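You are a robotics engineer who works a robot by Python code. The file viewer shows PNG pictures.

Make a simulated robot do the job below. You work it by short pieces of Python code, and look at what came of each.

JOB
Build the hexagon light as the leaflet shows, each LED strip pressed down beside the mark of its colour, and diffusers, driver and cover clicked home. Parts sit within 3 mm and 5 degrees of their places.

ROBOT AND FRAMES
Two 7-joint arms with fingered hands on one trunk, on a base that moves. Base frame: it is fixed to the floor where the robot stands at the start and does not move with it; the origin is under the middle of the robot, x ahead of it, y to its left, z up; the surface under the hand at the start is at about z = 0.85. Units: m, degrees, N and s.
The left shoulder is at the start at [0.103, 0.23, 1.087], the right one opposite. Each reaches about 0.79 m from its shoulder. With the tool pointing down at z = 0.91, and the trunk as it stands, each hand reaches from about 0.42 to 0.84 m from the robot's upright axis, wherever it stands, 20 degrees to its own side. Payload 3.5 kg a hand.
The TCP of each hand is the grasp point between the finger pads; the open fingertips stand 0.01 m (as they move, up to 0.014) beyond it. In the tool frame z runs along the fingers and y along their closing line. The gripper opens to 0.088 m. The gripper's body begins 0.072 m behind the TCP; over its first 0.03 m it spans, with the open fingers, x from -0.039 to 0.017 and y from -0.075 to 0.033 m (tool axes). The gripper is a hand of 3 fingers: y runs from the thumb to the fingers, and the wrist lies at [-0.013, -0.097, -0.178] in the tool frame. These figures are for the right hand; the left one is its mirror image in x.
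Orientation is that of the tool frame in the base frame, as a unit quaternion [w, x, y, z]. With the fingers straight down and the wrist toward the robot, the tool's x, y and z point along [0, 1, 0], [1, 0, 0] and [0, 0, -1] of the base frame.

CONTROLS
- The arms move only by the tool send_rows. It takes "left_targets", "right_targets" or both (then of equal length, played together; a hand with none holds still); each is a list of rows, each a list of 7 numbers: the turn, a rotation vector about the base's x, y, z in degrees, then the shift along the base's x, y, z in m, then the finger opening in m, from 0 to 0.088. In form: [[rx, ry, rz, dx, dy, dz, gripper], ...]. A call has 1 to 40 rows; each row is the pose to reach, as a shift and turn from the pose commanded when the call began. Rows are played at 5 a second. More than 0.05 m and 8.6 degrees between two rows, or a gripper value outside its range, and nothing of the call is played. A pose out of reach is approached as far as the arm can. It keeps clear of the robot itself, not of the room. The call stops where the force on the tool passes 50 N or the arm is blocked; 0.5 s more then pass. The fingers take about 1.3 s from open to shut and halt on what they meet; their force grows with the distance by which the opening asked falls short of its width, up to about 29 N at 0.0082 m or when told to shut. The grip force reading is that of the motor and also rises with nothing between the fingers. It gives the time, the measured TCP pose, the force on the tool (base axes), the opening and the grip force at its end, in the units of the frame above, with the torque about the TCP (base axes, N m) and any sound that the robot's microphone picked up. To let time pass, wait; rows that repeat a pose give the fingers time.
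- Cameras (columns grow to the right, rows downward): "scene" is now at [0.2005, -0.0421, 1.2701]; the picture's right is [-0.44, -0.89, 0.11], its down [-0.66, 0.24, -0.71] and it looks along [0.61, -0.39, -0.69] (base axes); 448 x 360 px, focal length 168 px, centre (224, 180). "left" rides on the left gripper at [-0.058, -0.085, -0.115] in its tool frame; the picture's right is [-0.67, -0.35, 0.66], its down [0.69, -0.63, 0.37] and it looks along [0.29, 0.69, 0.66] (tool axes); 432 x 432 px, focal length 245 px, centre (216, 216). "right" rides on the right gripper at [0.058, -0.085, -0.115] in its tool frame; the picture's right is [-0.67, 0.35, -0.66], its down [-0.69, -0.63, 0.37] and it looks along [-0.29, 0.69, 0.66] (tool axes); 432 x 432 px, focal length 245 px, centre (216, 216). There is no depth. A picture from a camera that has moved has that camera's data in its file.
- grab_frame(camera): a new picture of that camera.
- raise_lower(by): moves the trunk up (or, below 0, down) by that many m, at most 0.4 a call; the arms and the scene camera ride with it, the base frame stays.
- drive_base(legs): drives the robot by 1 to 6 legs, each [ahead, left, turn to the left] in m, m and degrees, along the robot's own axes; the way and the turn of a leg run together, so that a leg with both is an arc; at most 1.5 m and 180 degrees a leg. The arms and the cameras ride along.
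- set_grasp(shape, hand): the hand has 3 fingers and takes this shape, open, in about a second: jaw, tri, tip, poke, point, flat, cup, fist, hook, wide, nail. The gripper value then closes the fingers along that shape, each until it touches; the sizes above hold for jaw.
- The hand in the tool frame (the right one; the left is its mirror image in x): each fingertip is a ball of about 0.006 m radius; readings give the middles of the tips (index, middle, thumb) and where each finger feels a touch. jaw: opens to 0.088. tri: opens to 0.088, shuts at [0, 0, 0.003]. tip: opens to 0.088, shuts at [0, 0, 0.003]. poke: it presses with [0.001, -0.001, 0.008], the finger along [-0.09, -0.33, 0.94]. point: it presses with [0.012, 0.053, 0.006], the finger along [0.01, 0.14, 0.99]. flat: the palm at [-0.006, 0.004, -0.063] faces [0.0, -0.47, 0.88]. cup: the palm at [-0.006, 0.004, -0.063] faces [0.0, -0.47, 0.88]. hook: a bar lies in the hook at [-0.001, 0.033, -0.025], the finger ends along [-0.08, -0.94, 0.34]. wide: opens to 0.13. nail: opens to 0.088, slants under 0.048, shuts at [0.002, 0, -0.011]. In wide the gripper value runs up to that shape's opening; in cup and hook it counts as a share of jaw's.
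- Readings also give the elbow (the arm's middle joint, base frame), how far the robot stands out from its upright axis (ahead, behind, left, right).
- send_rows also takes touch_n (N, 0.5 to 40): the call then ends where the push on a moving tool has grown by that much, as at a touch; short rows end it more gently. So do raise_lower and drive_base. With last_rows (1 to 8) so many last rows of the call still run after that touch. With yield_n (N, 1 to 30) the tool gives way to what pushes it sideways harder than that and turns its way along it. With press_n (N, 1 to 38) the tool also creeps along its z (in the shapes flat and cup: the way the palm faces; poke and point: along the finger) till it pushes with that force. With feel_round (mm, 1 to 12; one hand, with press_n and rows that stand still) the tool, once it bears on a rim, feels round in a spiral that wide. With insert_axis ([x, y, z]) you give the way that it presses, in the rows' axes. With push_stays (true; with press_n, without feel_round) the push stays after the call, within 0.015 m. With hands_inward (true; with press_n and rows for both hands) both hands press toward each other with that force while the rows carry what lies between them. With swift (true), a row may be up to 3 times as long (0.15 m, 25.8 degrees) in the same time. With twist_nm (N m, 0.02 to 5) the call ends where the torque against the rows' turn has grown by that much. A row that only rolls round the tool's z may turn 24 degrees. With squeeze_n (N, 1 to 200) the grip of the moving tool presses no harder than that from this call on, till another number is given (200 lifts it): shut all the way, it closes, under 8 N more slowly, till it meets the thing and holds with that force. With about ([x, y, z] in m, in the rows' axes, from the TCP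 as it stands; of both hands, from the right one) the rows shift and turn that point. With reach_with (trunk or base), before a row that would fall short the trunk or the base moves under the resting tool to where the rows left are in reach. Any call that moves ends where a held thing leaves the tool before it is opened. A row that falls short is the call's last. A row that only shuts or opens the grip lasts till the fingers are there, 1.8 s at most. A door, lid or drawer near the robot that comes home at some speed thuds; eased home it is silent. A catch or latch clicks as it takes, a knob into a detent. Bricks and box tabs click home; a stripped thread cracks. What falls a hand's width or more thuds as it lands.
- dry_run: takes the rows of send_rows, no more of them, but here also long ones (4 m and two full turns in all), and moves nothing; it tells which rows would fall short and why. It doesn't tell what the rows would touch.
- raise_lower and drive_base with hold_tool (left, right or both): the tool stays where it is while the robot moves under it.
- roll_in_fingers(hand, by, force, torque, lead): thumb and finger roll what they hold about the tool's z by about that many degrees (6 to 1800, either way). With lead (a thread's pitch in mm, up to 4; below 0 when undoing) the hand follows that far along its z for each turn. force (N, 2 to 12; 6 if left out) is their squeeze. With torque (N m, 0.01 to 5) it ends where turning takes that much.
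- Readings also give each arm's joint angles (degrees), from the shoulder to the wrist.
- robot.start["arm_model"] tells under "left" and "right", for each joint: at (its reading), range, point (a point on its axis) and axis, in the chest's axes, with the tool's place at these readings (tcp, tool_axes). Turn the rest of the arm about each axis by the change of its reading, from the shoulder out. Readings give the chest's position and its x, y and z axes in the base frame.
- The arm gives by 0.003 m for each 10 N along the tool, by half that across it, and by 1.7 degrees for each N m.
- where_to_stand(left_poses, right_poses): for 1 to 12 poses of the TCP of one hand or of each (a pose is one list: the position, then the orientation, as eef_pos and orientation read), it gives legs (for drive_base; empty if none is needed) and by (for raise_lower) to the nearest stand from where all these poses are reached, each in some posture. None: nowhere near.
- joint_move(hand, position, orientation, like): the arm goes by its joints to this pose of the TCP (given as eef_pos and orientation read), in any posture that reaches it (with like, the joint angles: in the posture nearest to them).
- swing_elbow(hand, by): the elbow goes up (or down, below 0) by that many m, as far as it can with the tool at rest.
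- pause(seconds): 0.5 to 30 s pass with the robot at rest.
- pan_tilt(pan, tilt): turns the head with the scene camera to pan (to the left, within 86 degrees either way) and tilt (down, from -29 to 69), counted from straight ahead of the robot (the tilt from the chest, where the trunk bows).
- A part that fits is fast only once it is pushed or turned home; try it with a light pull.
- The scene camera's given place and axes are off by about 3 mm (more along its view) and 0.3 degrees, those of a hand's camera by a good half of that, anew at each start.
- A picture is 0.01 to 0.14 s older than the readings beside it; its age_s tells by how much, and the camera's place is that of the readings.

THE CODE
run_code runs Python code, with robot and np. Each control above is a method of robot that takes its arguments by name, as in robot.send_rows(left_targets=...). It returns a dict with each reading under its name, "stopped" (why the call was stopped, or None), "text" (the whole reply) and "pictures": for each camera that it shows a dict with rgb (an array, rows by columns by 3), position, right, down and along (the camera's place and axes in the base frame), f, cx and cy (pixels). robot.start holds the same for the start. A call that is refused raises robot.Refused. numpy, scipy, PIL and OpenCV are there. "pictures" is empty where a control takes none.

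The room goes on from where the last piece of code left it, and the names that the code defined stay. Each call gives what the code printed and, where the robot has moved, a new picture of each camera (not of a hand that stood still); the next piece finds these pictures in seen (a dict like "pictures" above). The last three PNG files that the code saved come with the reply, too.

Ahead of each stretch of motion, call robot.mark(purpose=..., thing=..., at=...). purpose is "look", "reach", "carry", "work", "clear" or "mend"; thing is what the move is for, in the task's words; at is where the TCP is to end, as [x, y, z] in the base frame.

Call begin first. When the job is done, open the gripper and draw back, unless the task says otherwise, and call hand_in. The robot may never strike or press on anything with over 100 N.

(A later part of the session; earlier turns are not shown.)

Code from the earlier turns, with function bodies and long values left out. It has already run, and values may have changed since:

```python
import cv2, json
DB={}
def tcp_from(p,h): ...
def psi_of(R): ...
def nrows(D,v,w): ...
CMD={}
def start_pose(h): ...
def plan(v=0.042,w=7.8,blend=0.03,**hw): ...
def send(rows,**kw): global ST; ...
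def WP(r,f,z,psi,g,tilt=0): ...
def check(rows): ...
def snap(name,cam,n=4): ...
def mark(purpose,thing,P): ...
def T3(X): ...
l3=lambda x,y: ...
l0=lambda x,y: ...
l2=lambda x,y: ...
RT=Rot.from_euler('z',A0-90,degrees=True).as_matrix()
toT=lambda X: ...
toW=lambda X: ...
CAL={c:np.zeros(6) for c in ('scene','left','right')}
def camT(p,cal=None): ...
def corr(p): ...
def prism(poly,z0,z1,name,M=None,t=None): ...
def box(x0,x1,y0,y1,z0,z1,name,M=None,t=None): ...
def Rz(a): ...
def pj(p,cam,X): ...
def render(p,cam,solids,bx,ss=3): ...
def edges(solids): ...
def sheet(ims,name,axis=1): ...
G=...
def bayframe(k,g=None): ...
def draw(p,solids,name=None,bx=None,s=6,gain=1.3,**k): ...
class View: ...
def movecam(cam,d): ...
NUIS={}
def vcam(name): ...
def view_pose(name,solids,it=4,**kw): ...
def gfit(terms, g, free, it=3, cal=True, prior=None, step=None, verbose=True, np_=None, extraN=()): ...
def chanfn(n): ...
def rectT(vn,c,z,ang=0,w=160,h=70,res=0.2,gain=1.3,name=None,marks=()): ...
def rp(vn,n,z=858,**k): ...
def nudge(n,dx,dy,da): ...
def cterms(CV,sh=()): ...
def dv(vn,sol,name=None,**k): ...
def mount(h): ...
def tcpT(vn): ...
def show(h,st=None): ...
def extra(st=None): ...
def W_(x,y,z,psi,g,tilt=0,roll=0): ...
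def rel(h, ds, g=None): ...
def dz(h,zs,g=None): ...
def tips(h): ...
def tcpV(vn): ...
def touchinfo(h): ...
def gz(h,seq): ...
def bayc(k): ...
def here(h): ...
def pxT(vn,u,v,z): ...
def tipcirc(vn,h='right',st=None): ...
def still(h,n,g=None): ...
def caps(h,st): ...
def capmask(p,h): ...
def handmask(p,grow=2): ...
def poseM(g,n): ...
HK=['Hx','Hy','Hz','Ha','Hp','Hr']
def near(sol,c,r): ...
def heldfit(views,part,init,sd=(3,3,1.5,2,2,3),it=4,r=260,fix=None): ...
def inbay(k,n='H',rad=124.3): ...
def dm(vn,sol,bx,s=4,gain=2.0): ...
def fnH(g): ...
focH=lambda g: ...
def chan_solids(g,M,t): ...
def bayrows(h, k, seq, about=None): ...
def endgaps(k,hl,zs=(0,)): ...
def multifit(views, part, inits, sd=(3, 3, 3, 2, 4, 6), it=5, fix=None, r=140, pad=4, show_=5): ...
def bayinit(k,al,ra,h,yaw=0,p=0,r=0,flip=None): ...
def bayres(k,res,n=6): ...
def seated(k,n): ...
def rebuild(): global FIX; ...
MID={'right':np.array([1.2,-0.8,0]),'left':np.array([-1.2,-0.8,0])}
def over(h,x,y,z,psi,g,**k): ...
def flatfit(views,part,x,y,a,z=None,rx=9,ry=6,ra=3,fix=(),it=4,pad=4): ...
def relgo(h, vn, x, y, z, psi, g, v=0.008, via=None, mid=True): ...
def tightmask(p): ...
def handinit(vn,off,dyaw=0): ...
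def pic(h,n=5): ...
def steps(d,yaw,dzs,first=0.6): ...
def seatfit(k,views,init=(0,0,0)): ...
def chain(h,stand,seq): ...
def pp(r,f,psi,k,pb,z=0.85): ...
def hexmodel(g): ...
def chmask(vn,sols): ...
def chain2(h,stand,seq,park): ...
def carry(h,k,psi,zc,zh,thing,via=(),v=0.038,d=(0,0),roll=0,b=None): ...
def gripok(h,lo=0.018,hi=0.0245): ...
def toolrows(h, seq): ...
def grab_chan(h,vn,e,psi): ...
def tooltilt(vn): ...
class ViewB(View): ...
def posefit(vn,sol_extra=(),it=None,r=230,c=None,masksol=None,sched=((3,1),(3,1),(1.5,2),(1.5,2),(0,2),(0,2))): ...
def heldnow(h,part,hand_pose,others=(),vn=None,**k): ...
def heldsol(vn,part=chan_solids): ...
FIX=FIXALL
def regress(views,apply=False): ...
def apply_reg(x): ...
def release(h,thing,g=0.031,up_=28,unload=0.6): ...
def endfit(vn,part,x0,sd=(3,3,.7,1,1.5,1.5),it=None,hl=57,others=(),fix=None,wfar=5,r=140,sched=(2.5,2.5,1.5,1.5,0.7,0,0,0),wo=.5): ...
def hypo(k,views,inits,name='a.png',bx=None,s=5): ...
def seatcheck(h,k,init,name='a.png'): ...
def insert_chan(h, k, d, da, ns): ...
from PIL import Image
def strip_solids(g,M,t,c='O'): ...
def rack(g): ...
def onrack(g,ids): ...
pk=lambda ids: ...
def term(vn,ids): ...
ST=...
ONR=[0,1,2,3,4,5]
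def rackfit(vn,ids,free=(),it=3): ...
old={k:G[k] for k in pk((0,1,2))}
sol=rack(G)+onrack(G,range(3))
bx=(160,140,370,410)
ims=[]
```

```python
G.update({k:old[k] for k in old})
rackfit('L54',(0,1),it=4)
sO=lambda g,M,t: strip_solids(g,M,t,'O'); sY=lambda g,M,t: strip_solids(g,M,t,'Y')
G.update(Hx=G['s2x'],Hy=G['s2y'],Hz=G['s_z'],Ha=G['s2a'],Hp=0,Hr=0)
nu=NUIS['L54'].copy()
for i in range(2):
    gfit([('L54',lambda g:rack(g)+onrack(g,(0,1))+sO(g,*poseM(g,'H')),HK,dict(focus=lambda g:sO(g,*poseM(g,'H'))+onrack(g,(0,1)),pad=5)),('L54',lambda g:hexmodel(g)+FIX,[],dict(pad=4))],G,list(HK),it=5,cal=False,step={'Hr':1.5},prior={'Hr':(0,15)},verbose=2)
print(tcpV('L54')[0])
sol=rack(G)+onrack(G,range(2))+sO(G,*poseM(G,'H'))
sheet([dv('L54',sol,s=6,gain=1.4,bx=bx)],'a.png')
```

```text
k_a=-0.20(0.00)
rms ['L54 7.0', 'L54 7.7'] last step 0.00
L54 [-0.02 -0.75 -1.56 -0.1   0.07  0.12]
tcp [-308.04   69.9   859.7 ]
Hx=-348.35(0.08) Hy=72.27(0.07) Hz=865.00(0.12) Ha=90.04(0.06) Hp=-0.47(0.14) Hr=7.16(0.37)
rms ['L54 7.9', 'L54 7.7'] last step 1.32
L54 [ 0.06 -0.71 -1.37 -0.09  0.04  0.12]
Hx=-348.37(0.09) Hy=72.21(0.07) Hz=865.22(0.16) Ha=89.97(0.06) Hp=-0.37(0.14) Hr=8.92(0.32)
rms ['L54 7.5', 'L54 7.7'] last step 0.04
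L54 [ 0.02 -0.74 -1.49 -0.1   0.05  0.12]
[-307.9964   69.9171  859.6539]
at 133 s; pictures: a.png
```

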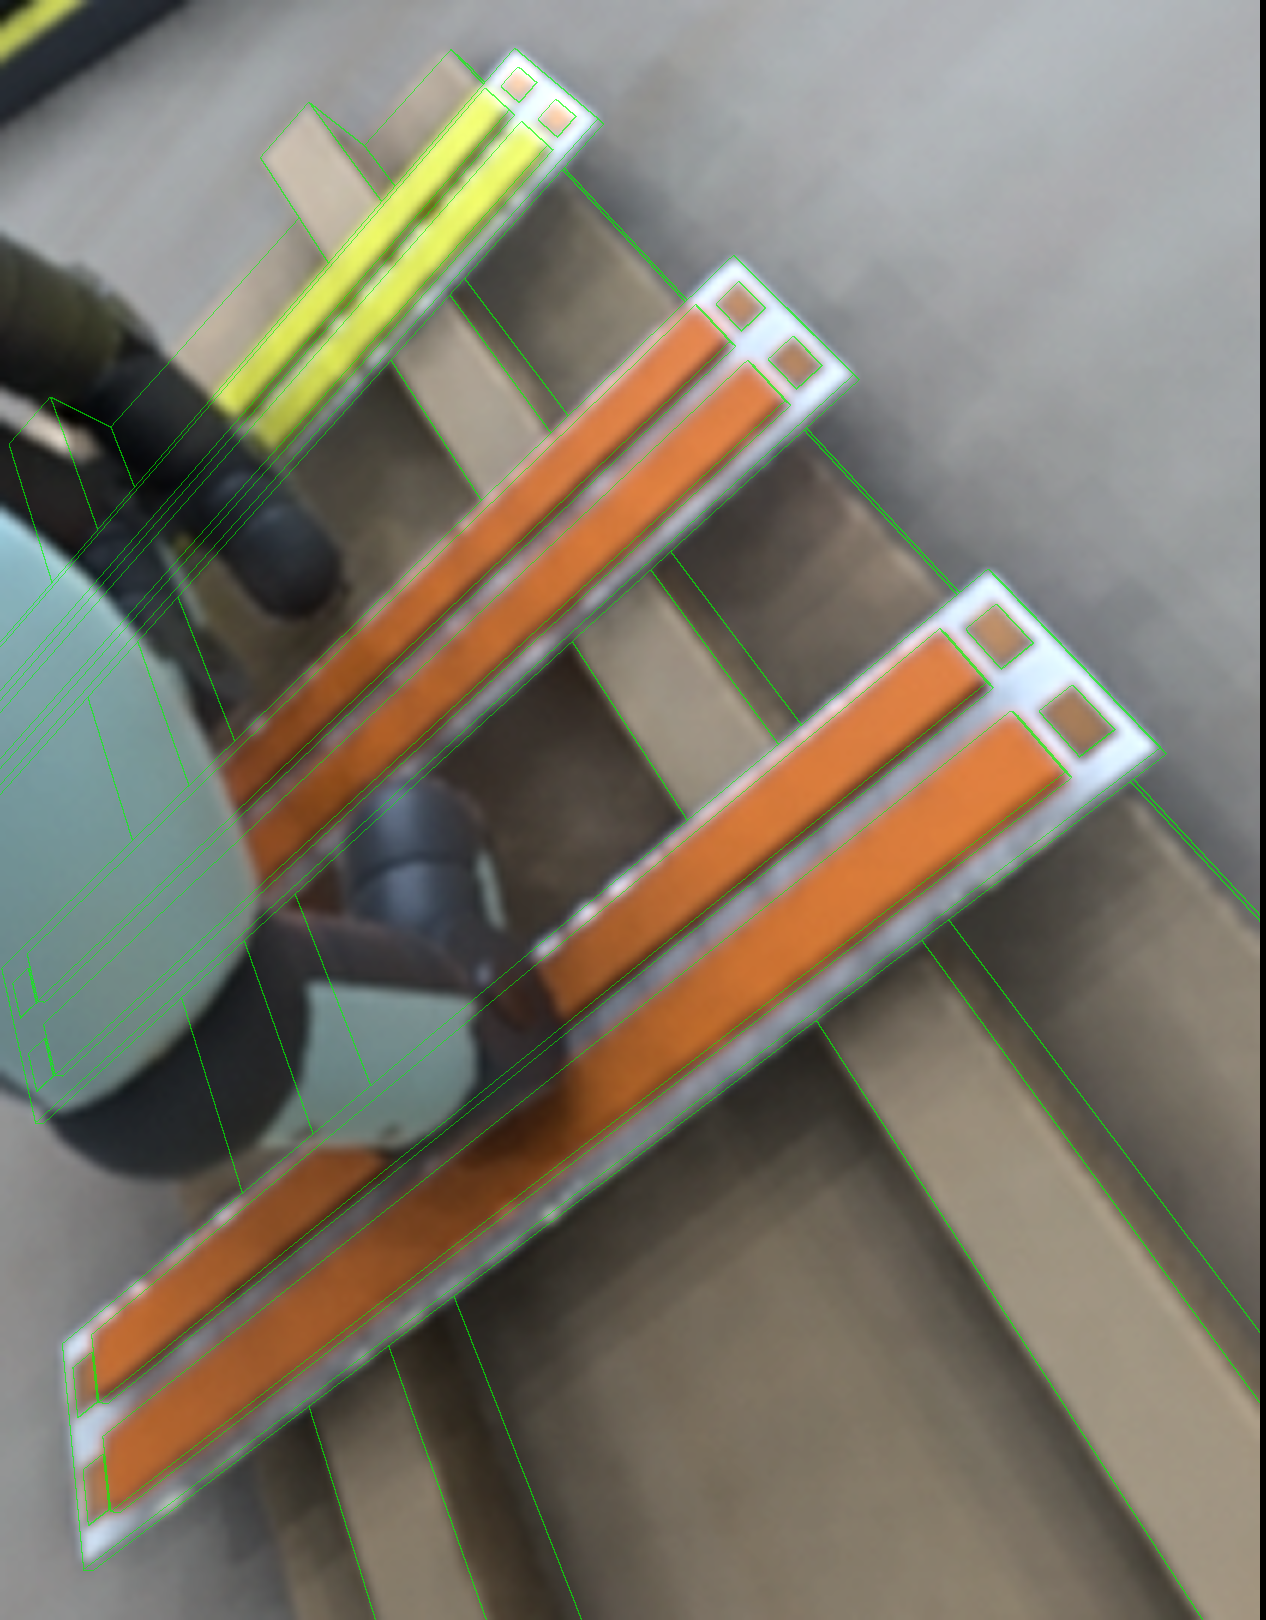

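```python
def tipdraw(vn,bx,s=10,gain=1.8,pts=()):
    p=DB[vn]; h=p['cam']; P,R=tcpV(vn); cam=vcam(vn); x0,y0,x1,y1=bx
    im=cv2.resize(np.clip(p['rgb'][y0:y1,x0:x1]*float(gain),0,255).astype(np.uint8),None,fx=s,fy=s,interpolation=cv2.INTER_CUBIC)
    f=lambda q:(int((q[0]-x0)*s),int((q[1]-y0)*s))
    for t in p['st'][h+'_fingertips']:
        q,d=pj(p,cam,P+R@np.array(t)*1000); cv2.circle(im,f(q),2,(0,255,0),-1); cv2.circle(im,f(q),int(5*p['f']/d*s),(0,255,0),1)
    for t in list(p['st'].get(h+'_touch') or [])+list(pts):
        if t is not None: q,d=pj(p,cam,P+R@np.array(t)*1000); cv2.circle(im,f(q),3,(255,0,0),-1)
    return im
sheet([tipdraw('L54',(185,205,270,340),s=8,gain=2.5),tipdraw('L39',(185,205,270,340),s=8,gain=2.5)],'a.png')
sheet([tipdraw('R50',(170,205,255,340),s=8,gain=2.5),tipdraw('R51',(170,205,255,340),s=8,gain=2.5)],'b.png')
```

```text
at 133 s; pictures: a.png, b.png
```

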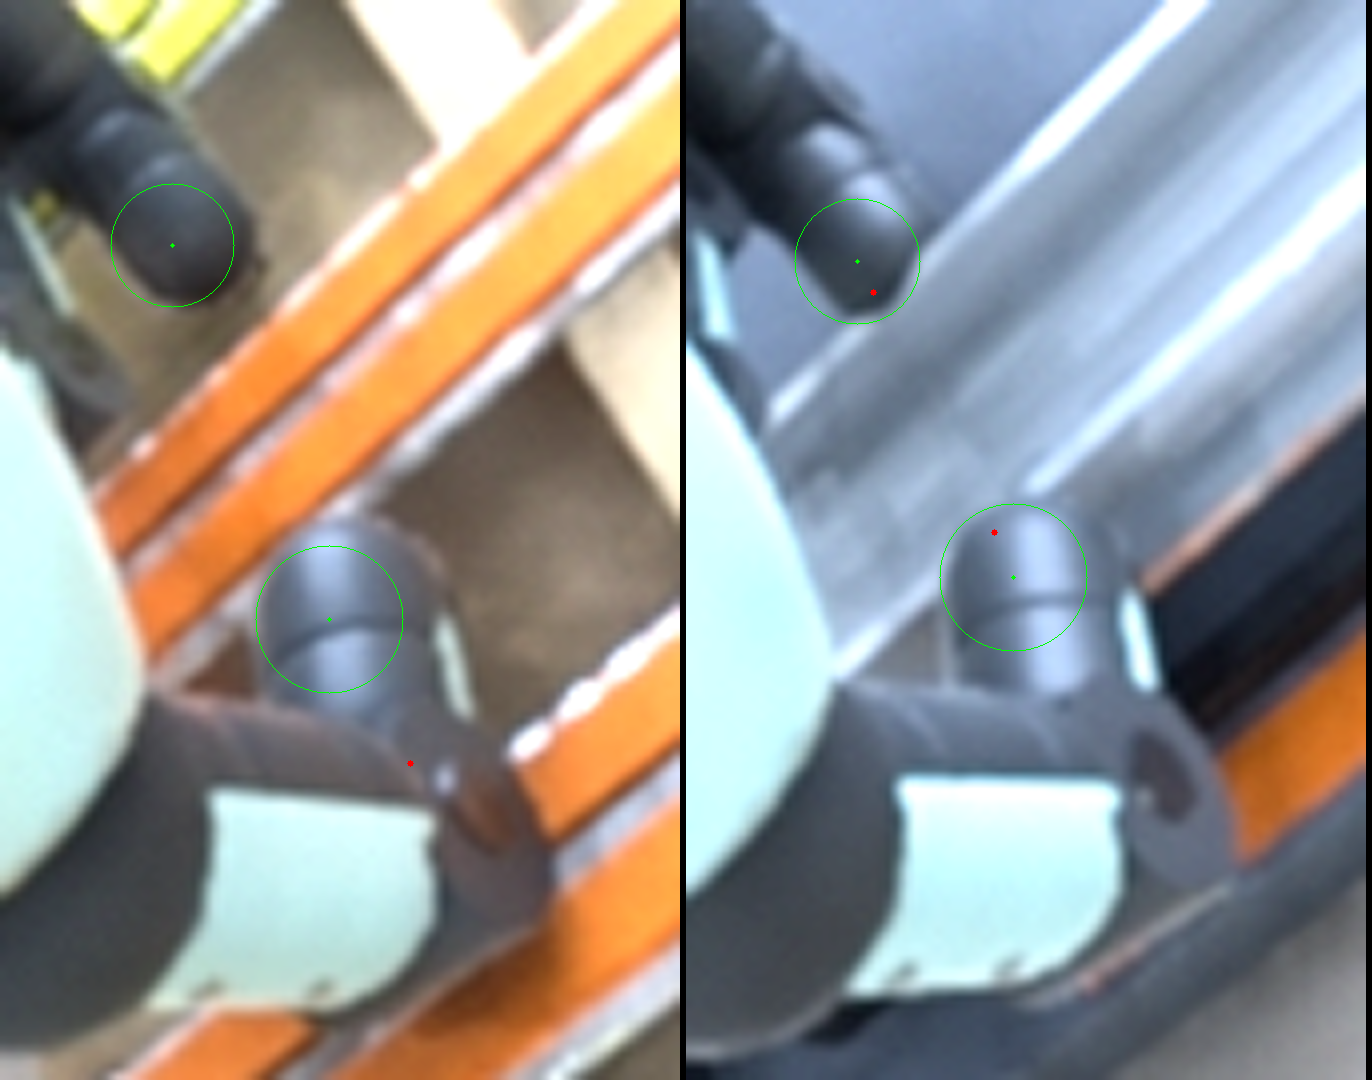

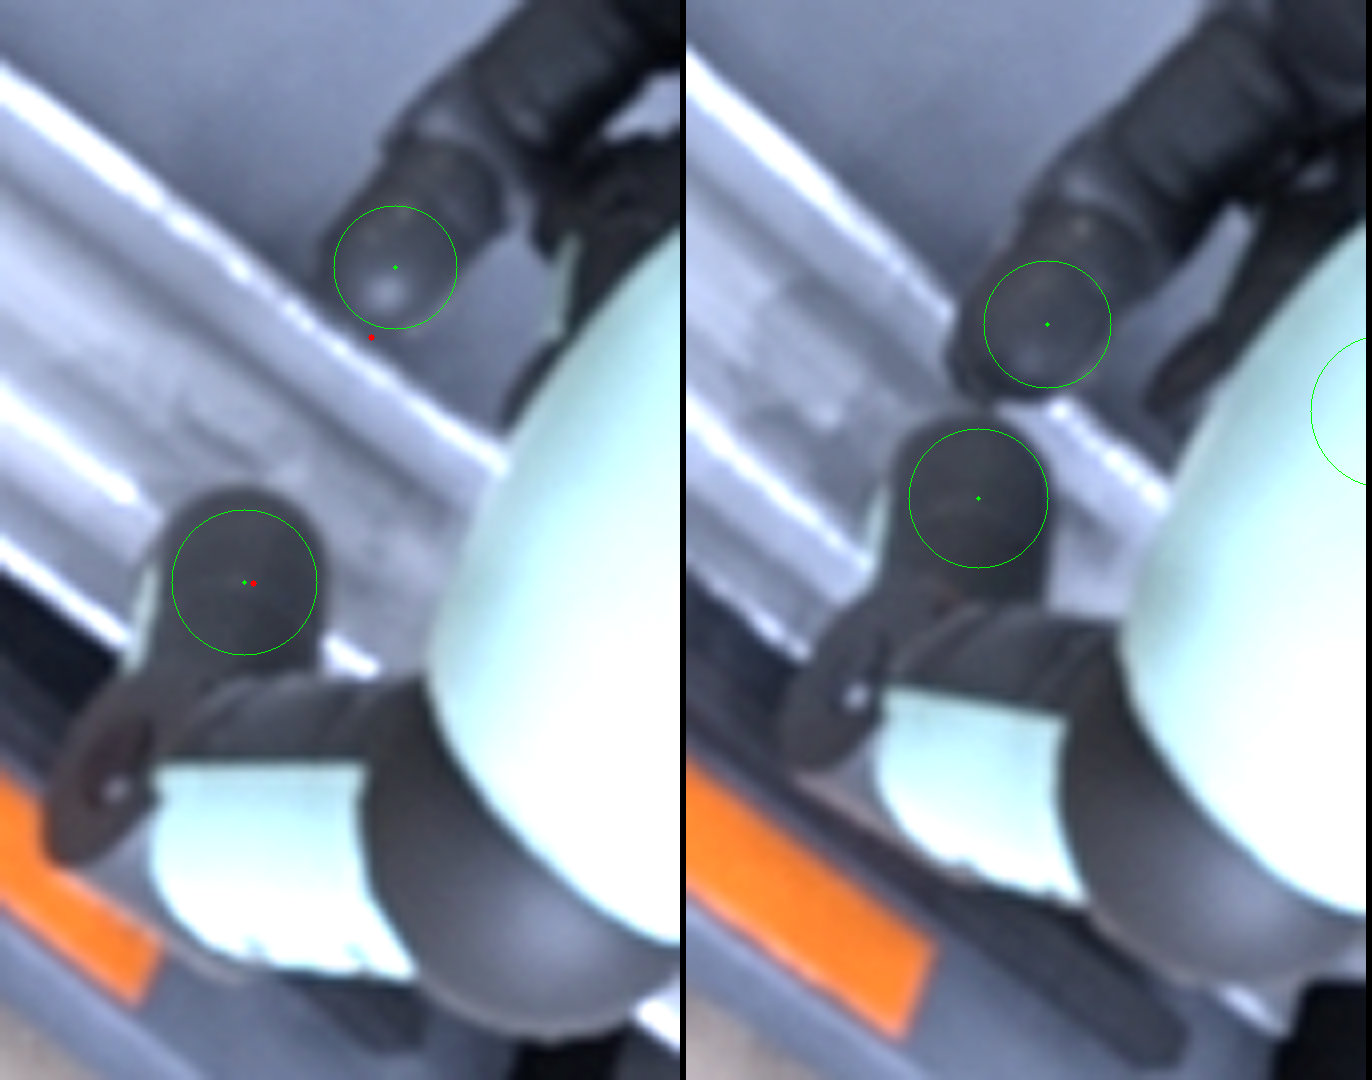

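```python
def tiltrows(h,seq):
    # seq of (dx,dy along the tool's level axes, dz up, tilt about tool x, grip)
    P,R=start_pose(h); a=psi_of(R); M=Rz(a); out=[]
    for s in seq:
        d=RT@M@np.array([-s[0],s[1],s[2]],float)/1000; out.append([float(v) for v in R[:,0]*s[3]]+[float(v) for v in d]+[float(s[4])])
    return {h+'_targets':out}
mark('reach','orange LED strip',toW([G['s1x'],G['s1y'],857.3]))
rows=tiltrows('left',[(-0.5,0,-0.4,6,0.0233),(-0.5,0,-2.3,6,0.0195),(-0.5,0,-2.3,6,0.0)])
o=check(rows)
if 'every row' in o['text']:
    send(rows,squeeze_n=5); print(ST['left_fingertips']); vl=pic('left'); print(vl)
```

```text
3 rows; every row is in reach
left cam [-307.5   70.3  855.4] rd [-308.3   69.4  855.4] psi -90.37 zax [-5.88  0.07] w 0.0161 ff 5.1 F [0.2 0.3 2.1] Tq [0.   0.02 0.  ] q [74, 59, -47, 70, 137, -100, -36] stop None t 134.7
    {'left_touch': [[-0.0016, 0.0095, -0.0113], None, [-0.0024, -0.0097, -0.0106]]}
[[-0.0011, 0.0133, -0.011], [0.007, -0.0023, -0.0479], [-0.0025, -0.0139, -0.012]]
L55
at 135 s; pictures: scene, left
```

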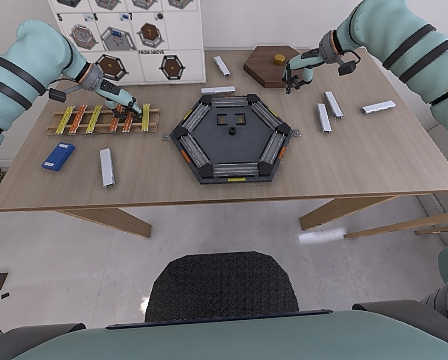

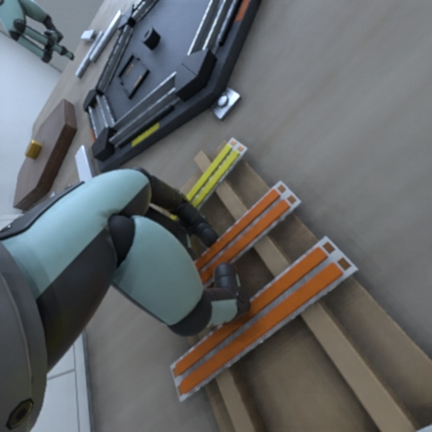

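```python
def chanc(k):
    M,t=bayframe(k); n='b%d'%k
    return M@np.array([G[n+'x'],124.3+G[n+'y'],0])+t, G['ha']-60*k+G[n+'a']
def carry2(h,c,psi,zc,zh,thing,tilt=0,roll=0,via=(),v=0.038,off=None,zend=None,go=True):
    P,a=here(h); R0=start_pose(h)[1]
    Rf=RT.T@W_(0,0,0,psi,0,tilt,roll)[1]; o=Rf@(MID[h]+[0,0,-7] if off is None else np.array(off,float)); x,y=c[0]-o[0],c[1]-o[1]
    lift=dz(h,[3,9]); CMD[h]=(toW(P+[0,0,9]),R0)
    try: rows=plan(v=v,blend=0.02,**{h:[(toW([P[0],P[1],zc]),R0,0)]+list(via)+[W_(x,y,zc+2,psi,0,tilt,roll),W_(x,y,zh+4,psi,0,tilt,roll)]})
    finally: CMD.pop(h)
    R_=np.array(rows[h+'_targets']); R_[:,5]+=0.009; last=R_[-1].copy(); l1=last.copy(); l1[5]-=.003; last[5]-=.004
    rows={h+'_targets':lift[h+'_targets']+R_.tolist()+[l1.tolist(),last.tolist()]}
    o=check(rows)
    if 'every row' not in o['text'] or not go: return False
    mark('carry',thing,toW([x,y,zend or zh-14])); send(rows); return ST['stopped'] is None
c,a=chanc(0); print(c,a)
ONR.remove(1)
ok=carry2('left',c,a,895,882.5,'orange LED strip',tilt=8,roll=8)
print(ST['left_fingertips'])
```

```text
[ -0.7794 125.2097 860.8409] -0.5020218403561497
18 rows; every row is in reach
left cam [-290.4   71.4  891.4] rd [-290.9   71.6  891.9] psi -85.03 zax [-6.44 -0.61] w 0.0021 ff 0.0 F [-0.2 -0.2  0.3] Tq [-0.   -0.02  0.05] q [78, 60, -48, 74, 136, -99, -26] stop stopped in row 6 (left hand): the held thing left the tool; the commanded pose is now the measured one t 136.1
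    {'stopped in row 6 (left hand)': 'the held thing left the tool; the commanded pose is now the measured one'}
[[-0.0028, 0.0063, -0.0095], [0.0069, -0.0031, -0.0399], [-0.0016, -0.0084, -0.0108]]
at 136 s; pictures: scene, left
```

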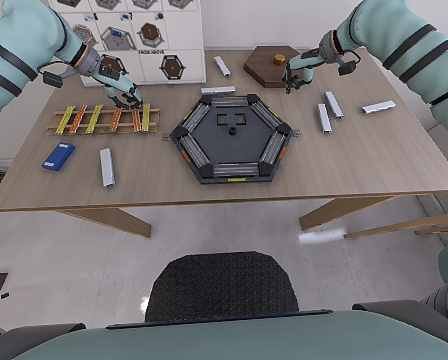

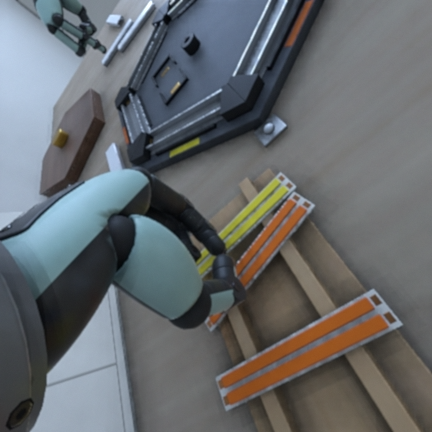

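```python
vl=pic('left'); print(vl); posefit(vl,c=np.array([-80,30,865.]),r=300); print(tcpV(vl)[0])
im=DB[vl]['rgb'][150:420,190:420]; Image.fromarray(cv2.resize(np.clip(im*1.5,0,255).astype(np.uint8),None,fx=5,fy=5,interpolation=cv2.INTER_CUBIC)).save('a.png')
rectT(vl,(-300,69),865.5,0,w=150,h=150,res=0.15,gain=1.4,name='b.png')
print(ST['text'])
```

```text
L56
[-290.0926   72.4182  891.6414]
time_s: 136.1
left_eef_pos: [0.6437, 0.0036, 0.8919]
left_orientation: [-0.056, 0.985, -0.165, 0.009]
left_wrist_force: [-0.1, 0.3, 0.3]
left_torque: [-0.02, 0.01, 0.05]
left_width: 0.0021
left_finger_force: 0.0
left_shape: nail
left_fingertips: [[-0.0028, 0.0063, -0.0095], [0.0069, -0.0031, -0.0399], [-0.0016, -0.0084, -0.0108]]
left_joint angles: [78.3, 60.2, -47.9, 74.2, 135.9, -99.0, -26.1]
left_elbow: [0.4807, 0.2799, 1.0413]
right_eef_pos: [0.4905, -0.4379, 0.9099]
right_orientation: [0.002, 0.455, 0.891, -0.002]
right_wrist_force: [0.2, -0.1, 0.1]
right_torque: [-0.02, 0.02, 0.01]
right_width: 0.0
right_finger_force: 0.1
right_shape: poke
right_fingertips: [[0.0015, 0.0013, 0.0031], [-0.0076, -0.0026, -0.0386], [0.0052, -0.0022, -0.0334]]
right_joint angles: [79.9, 62.7, -50.9, 76.9, 124.4, -78.3, -10.4]
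right_elbow: [0.1284, -0.5022, 1.0512]
left joints allow a turn about the tool's z of: [40.0, -150.0]
trunk travel left (down, up): [-0.151, 0.304]
robot x, y, heading: [-0.0027, 0.0239, -23.8]
stands out: [0.671, 0.262, 0.497, 0.501]
chest position: [0.042, 0.0075, 1.0673]
chest axes: [[0.8861, -0.3931, -0.2457], [0.4054, 0.9142, -0.0007], [0.2249, -0.099, 0.9693]]
head pan, tilt: [-3.0, 50.0]
stopped in row 6 (left hand): the held thing left the tool; the commanded pose is now the measured one
at 136 s; pictures: a.png, b.png
```

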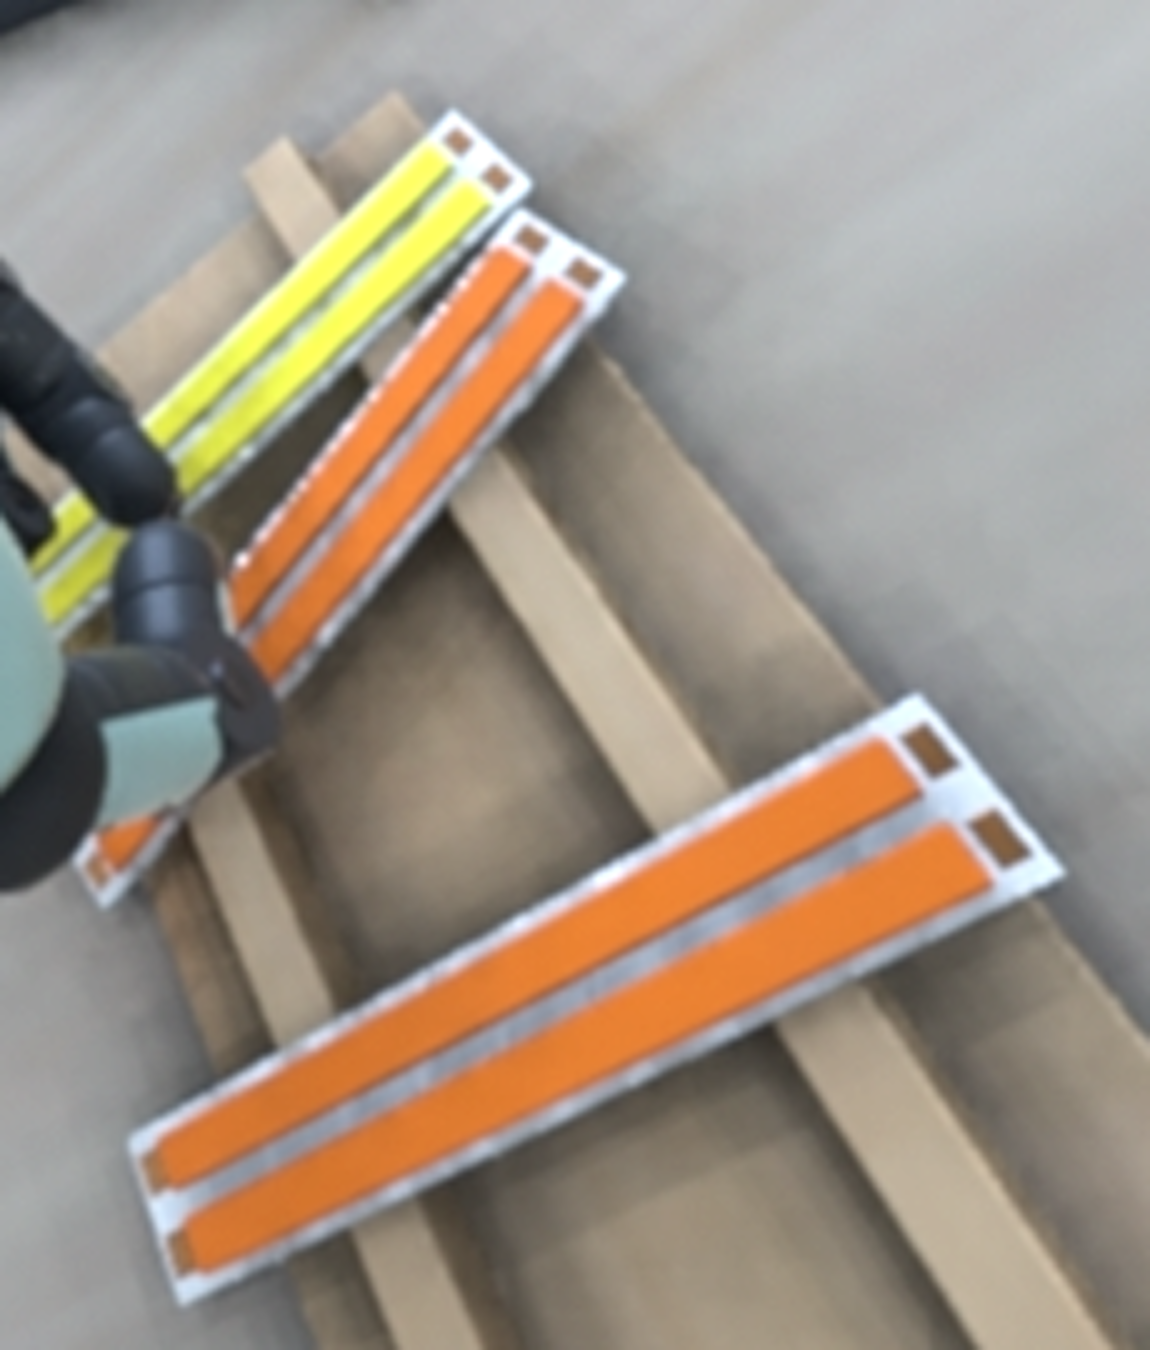

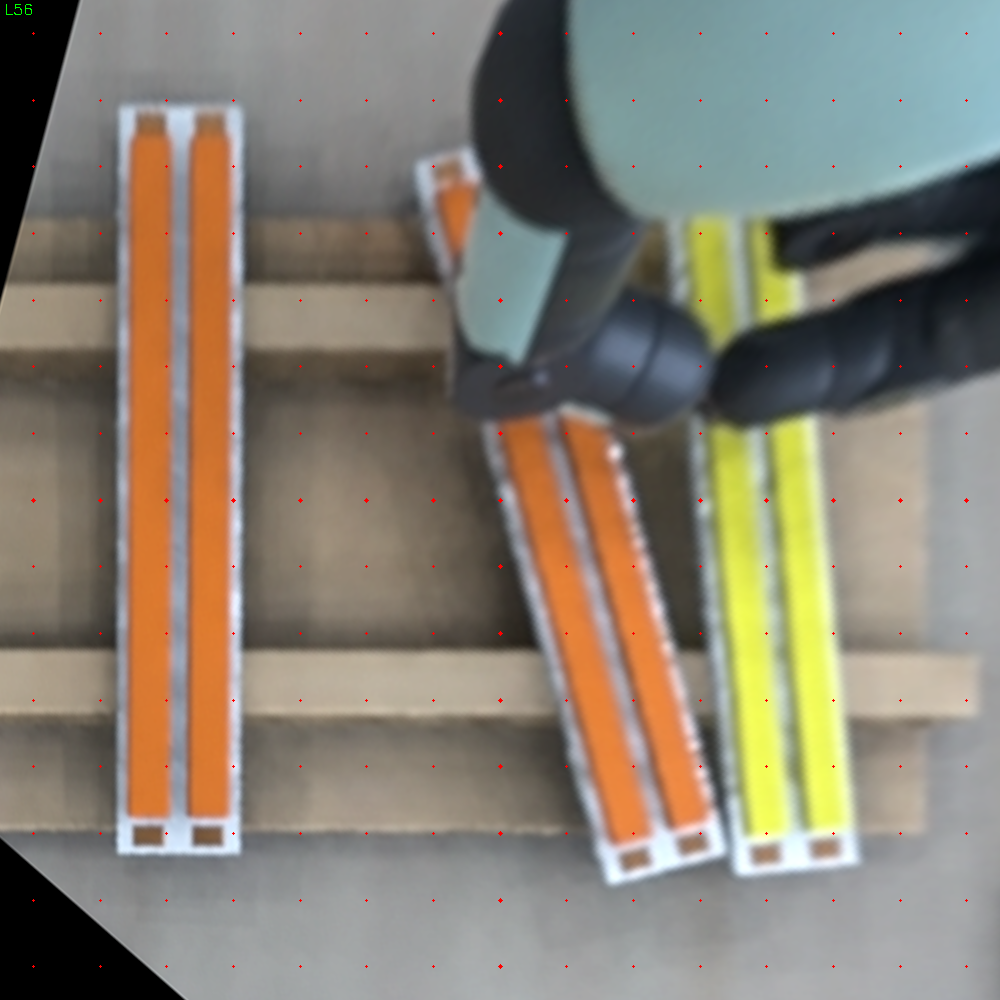

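```python
ONR=[0,1,2,3,4,5]
G.update(s0x=-260.6,s0y=68.8,s0a=93.0,s1x=-289.6,s1y=66.6,s1a=105.0,s2x=-348.0,s2y=72.2,s2a=90)
rackfit('L56',(0,1,2),free=pk((0,1,2)),it=6)
sol=rack(G)+onrack(G,range(3))
sheet([dv('L56',sol,s=5,gain=1.4,bx=(190,150,420,420))],'a.png')
mark('reach','orange LED strip',toW([G['s2x'],G['s2y'],858.5]))
rows=plan(v=0.03,blend=0.012,left=[over('left',G['s2x']+10,G['s2y'],884,G['s2a']-180,0.026),over('left',G['s2x'],G['s2y'],870,G['s2a']-180,0.026)])
r=rows['left_targets']; o=check(rows); send(rows); vl=pic('left'); print(vl)
```

```text
s0x=-261.25(0.06) s0y=69.67(0.07) s0a=95.70(0.07) s1x=-289.70(0.06) s1y=68.03(0.08) s1a=105.12(0.06) s2x=-348.61(0.07) s2y=72.23(0.07) s2a=89.83(0.02)
rms ['L56 6.9', 'L56 6.4'] last step 0.05
L56 [-1.33  0.08 -0.4  -0.14  0.07  0.03]
tcp [-290.63   72.32  892.34]
4 rows; every row is in reach
left cam [-347.3   74.4  869.8] rd [-348.2   75.2  869.9] psi -90.09 zax [0.03 0.29] w 0.0253 ff 0.2 F [ 0.9 -0.3  0.1] Tq [ 0.    0.   -0.04] q [73, 61, -43, 63, 144, -105, -42] stop None t 137.4
L57
at 137 s; pictures: scene, left, a.png
```

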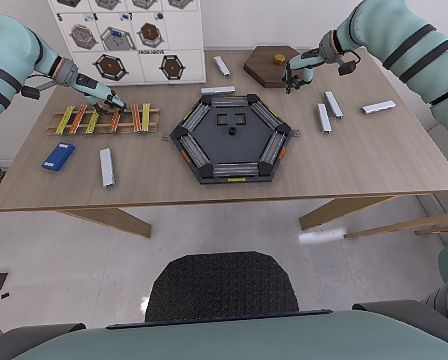

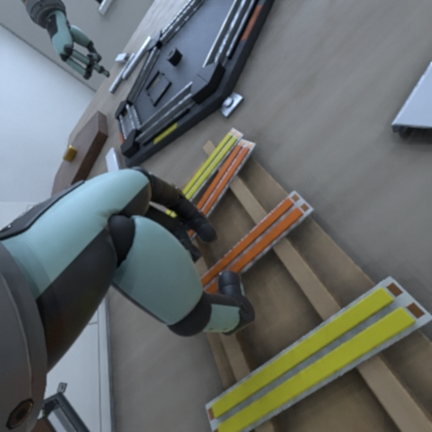

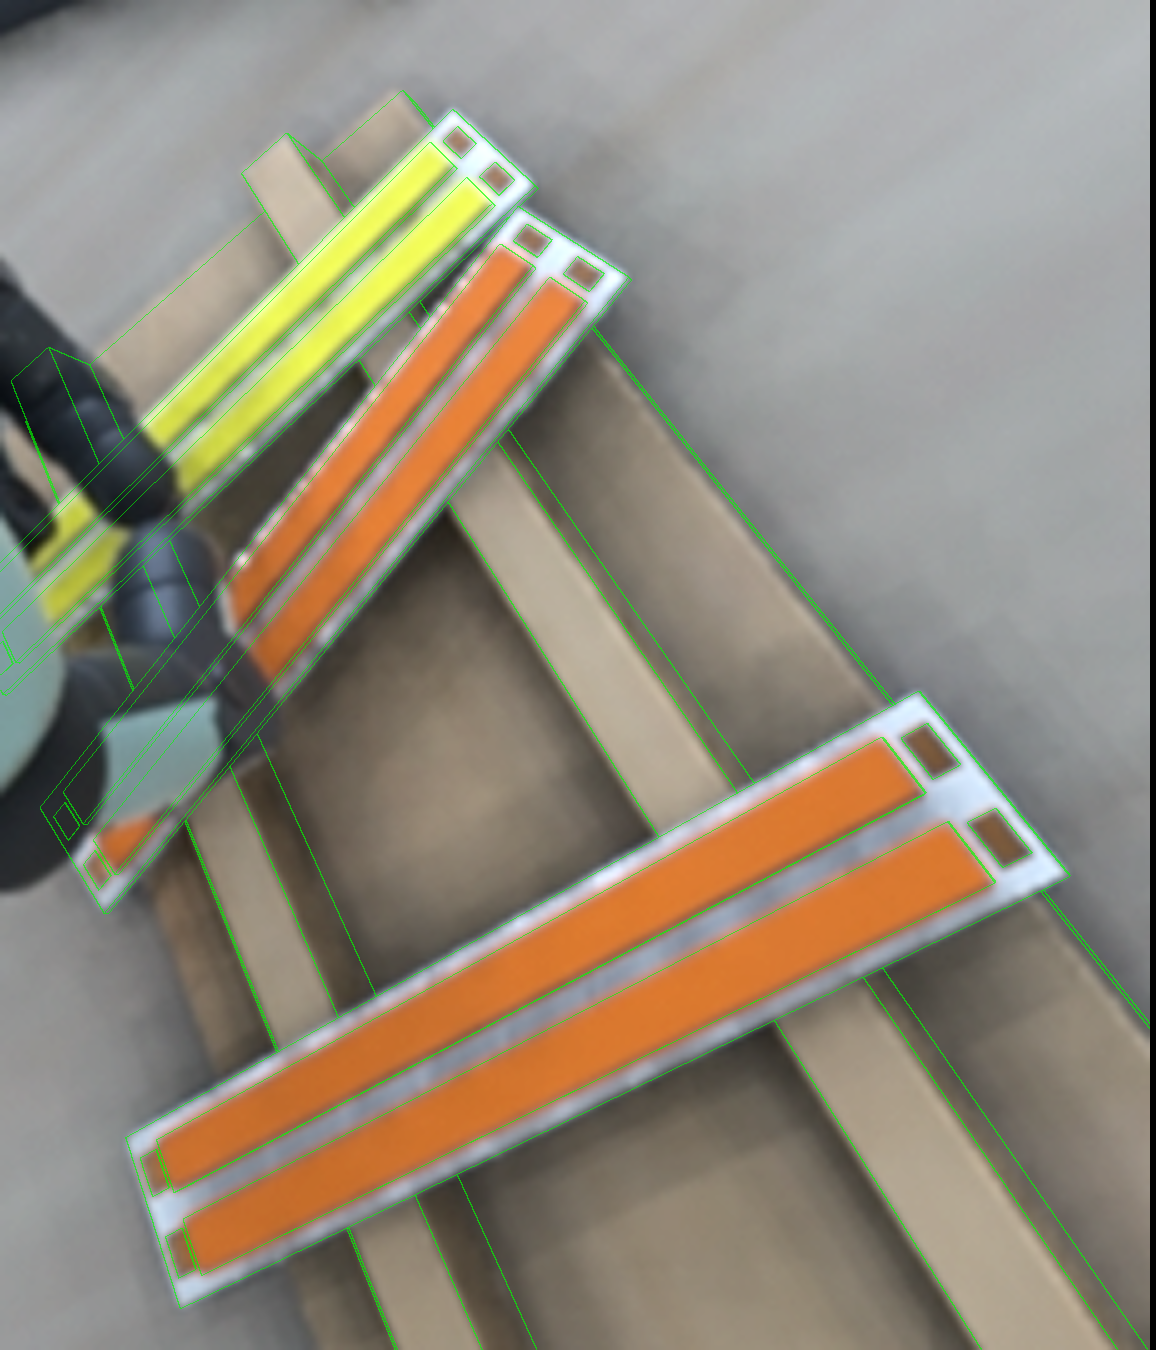

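```python
p0=pxT('L57',391,277,865.5); p1=pxT('L57',207,405,865.5); print(p0,p1)
d=(p1-p0); a=np.degrees(np.arctan2(d[1],d[0])); c=(p0+p1)/2+Rz(a)@[0,9.4,0]; print(c,a)
G.update(s3x=c[0],s3y=c[1],s3a=a)
rackfit('L57',(0,1,2,3),free=pk((3,)),it=5)
sol=rack(G)+onrack(G,range(4))
sheet([dv('L57',sol,s=5,gain=1.6,bx=(170,120,432,432))],'a.png')
rows=relgo('left','L57',G['s2x'],G['s2y'],858.6,G['s2a']-180,0.0225,v=0.005); send(rows,touch_n=3); vl=pic('left'); print(vl)
rackfit(vl,(0,1,2,3),it=4)
```

```text
[-404.6855   13.329   865.5   ] [-404.0003  123.2801  865.5   ]
[-413.7427   68.3632  865.5   ] 89.64296719482965
s3x=-412.89(0.04) s3y=70.13(0.05) s3a=89.79(0.02)
rms ['L57 6.2', 'L57 8.3'] last step 0.04
L57 [-1.11 -0.5  -0.51 -0.19  0.03  0.08]
tcp [-347.37   74.91  870.9 ]
left cam [-348.5   73.4  856.5] rd [-348.4   73.4  857. ] psi -90.10 zax [-0.16 -0.4 ] w 0.0228 ff 0.1 F [0.2 0.4 0.1] Tq [-0.02 -0.02  0.03] q [72, 60, -43, 62, 144, -105, -43] stop None t 138.6
L58
k_a=-0.20(0.00)
rms ['L58 9.0', 'L58 8.1'] last step 0.00
L58 [-1.01 -0.44 -0.09 -0.02 -0.07  0.04]
tcp [-347.91   73.9   857.53]
at 139 s; pictures: scene, left, a.png
```

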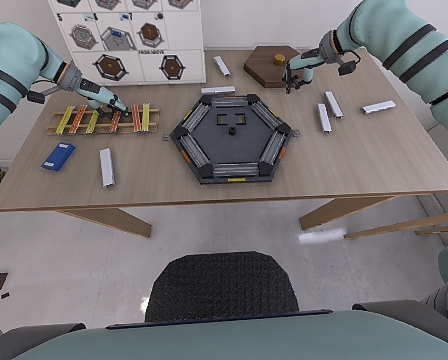

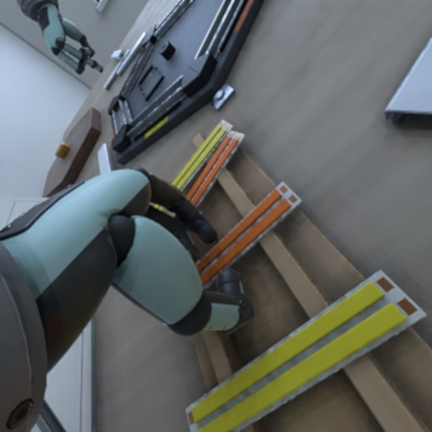

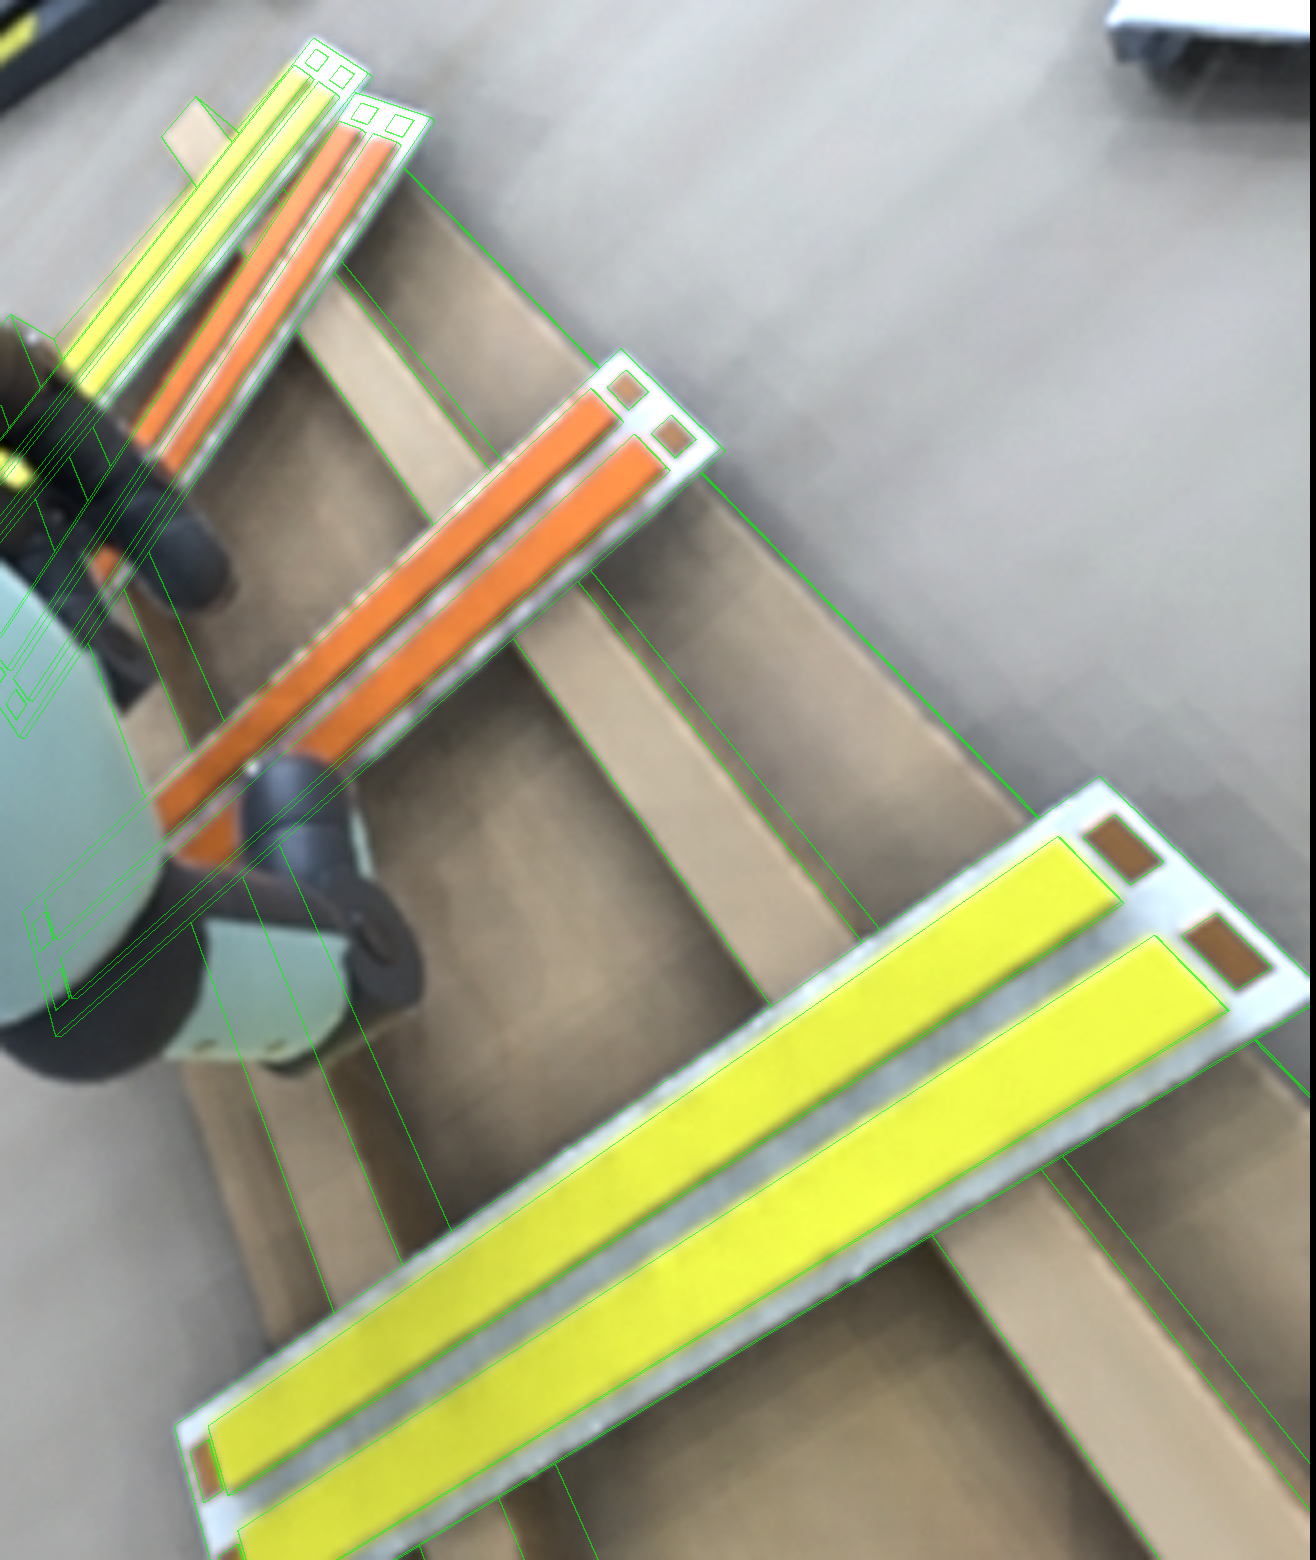

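```python
mark('reach','orange LED strip',toW([G['s2x'],G['s2y'],858.9]))
send(gz('left',[(1.4,0.0192),(1.4,0.0)]),squeeze_n=3); print(ST['left_fingertips']); vl=pic('left'); print(vl)
rackfit(vl,(0,1,3),it=4)
def stripheld(vn,c,x0,sd=(2,2,2,3,3,8),base=None,others=(),it=6):
    part=lambda g,M,t: strip_solids(g,M,t,c)
    return endfit(vn,part,x0,sd=sd,fix=base,others=others,wfar=1,sched=(1.5,1.5,0.7,0,0,0))
sol=stripheld(vl,'O',[G['s2x'],G['s2y'],G['s_z'],G['s2a'],0,0],base=rack(G)); print([round(G[k],2) for k in HK])
bx=(175,165,320,345)
sheet([dv(vl,sol,s=6,gain=1.7,bx=bx,plain=True),dv(vl,sol,s=6,gain=1.7,bx=bx)],'a.png')
```

```text
left cam [-347.8   73.2  859.3] rd [-348.1   73.6  859.4] psi -90.07 zax [-0.17 -0.35] w 0.0145 ff 3.7 F [-0.4  0.2  0.7] Tq [-0.01 -0.01 -0.01] q [72, 60, -43, 63, 144, -105, -42] stop None t 140.0
    {'left_touch': [[-0.001, 0.0079, -0.0078], None, [-0.0008, -0.0094, -0.0071]]}
[[-0.0027, 0.0117, -0.0102], [0.0061, -0.0033, -0.0438], [-0.0024, -0.0154, -0.0113]]
L59
k_a=-0.20(0.00)
rms ['L59 6.2', 'L59 8.1'] last step 0.00
L59 [-0.68 -0.39 -0.12 -0.1  -0.03  0.11]
tcp [-347.54   73.63  859.95]
   in hand [-1.34 -1.63 -3.89] yaw -0.66 last [-0.07  0.02  0.09  0.05 -0.07  0.03] sd [0.23 0.1  0.28 0.46 0.61 0.68]
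[np.float64(-349.15), np.float64(72.31), np.float64(863.86), np.float64(89.28), np.float64(0.04), np.float64(0.37)]
at 140 s; pictures: scene, left, a.png
```

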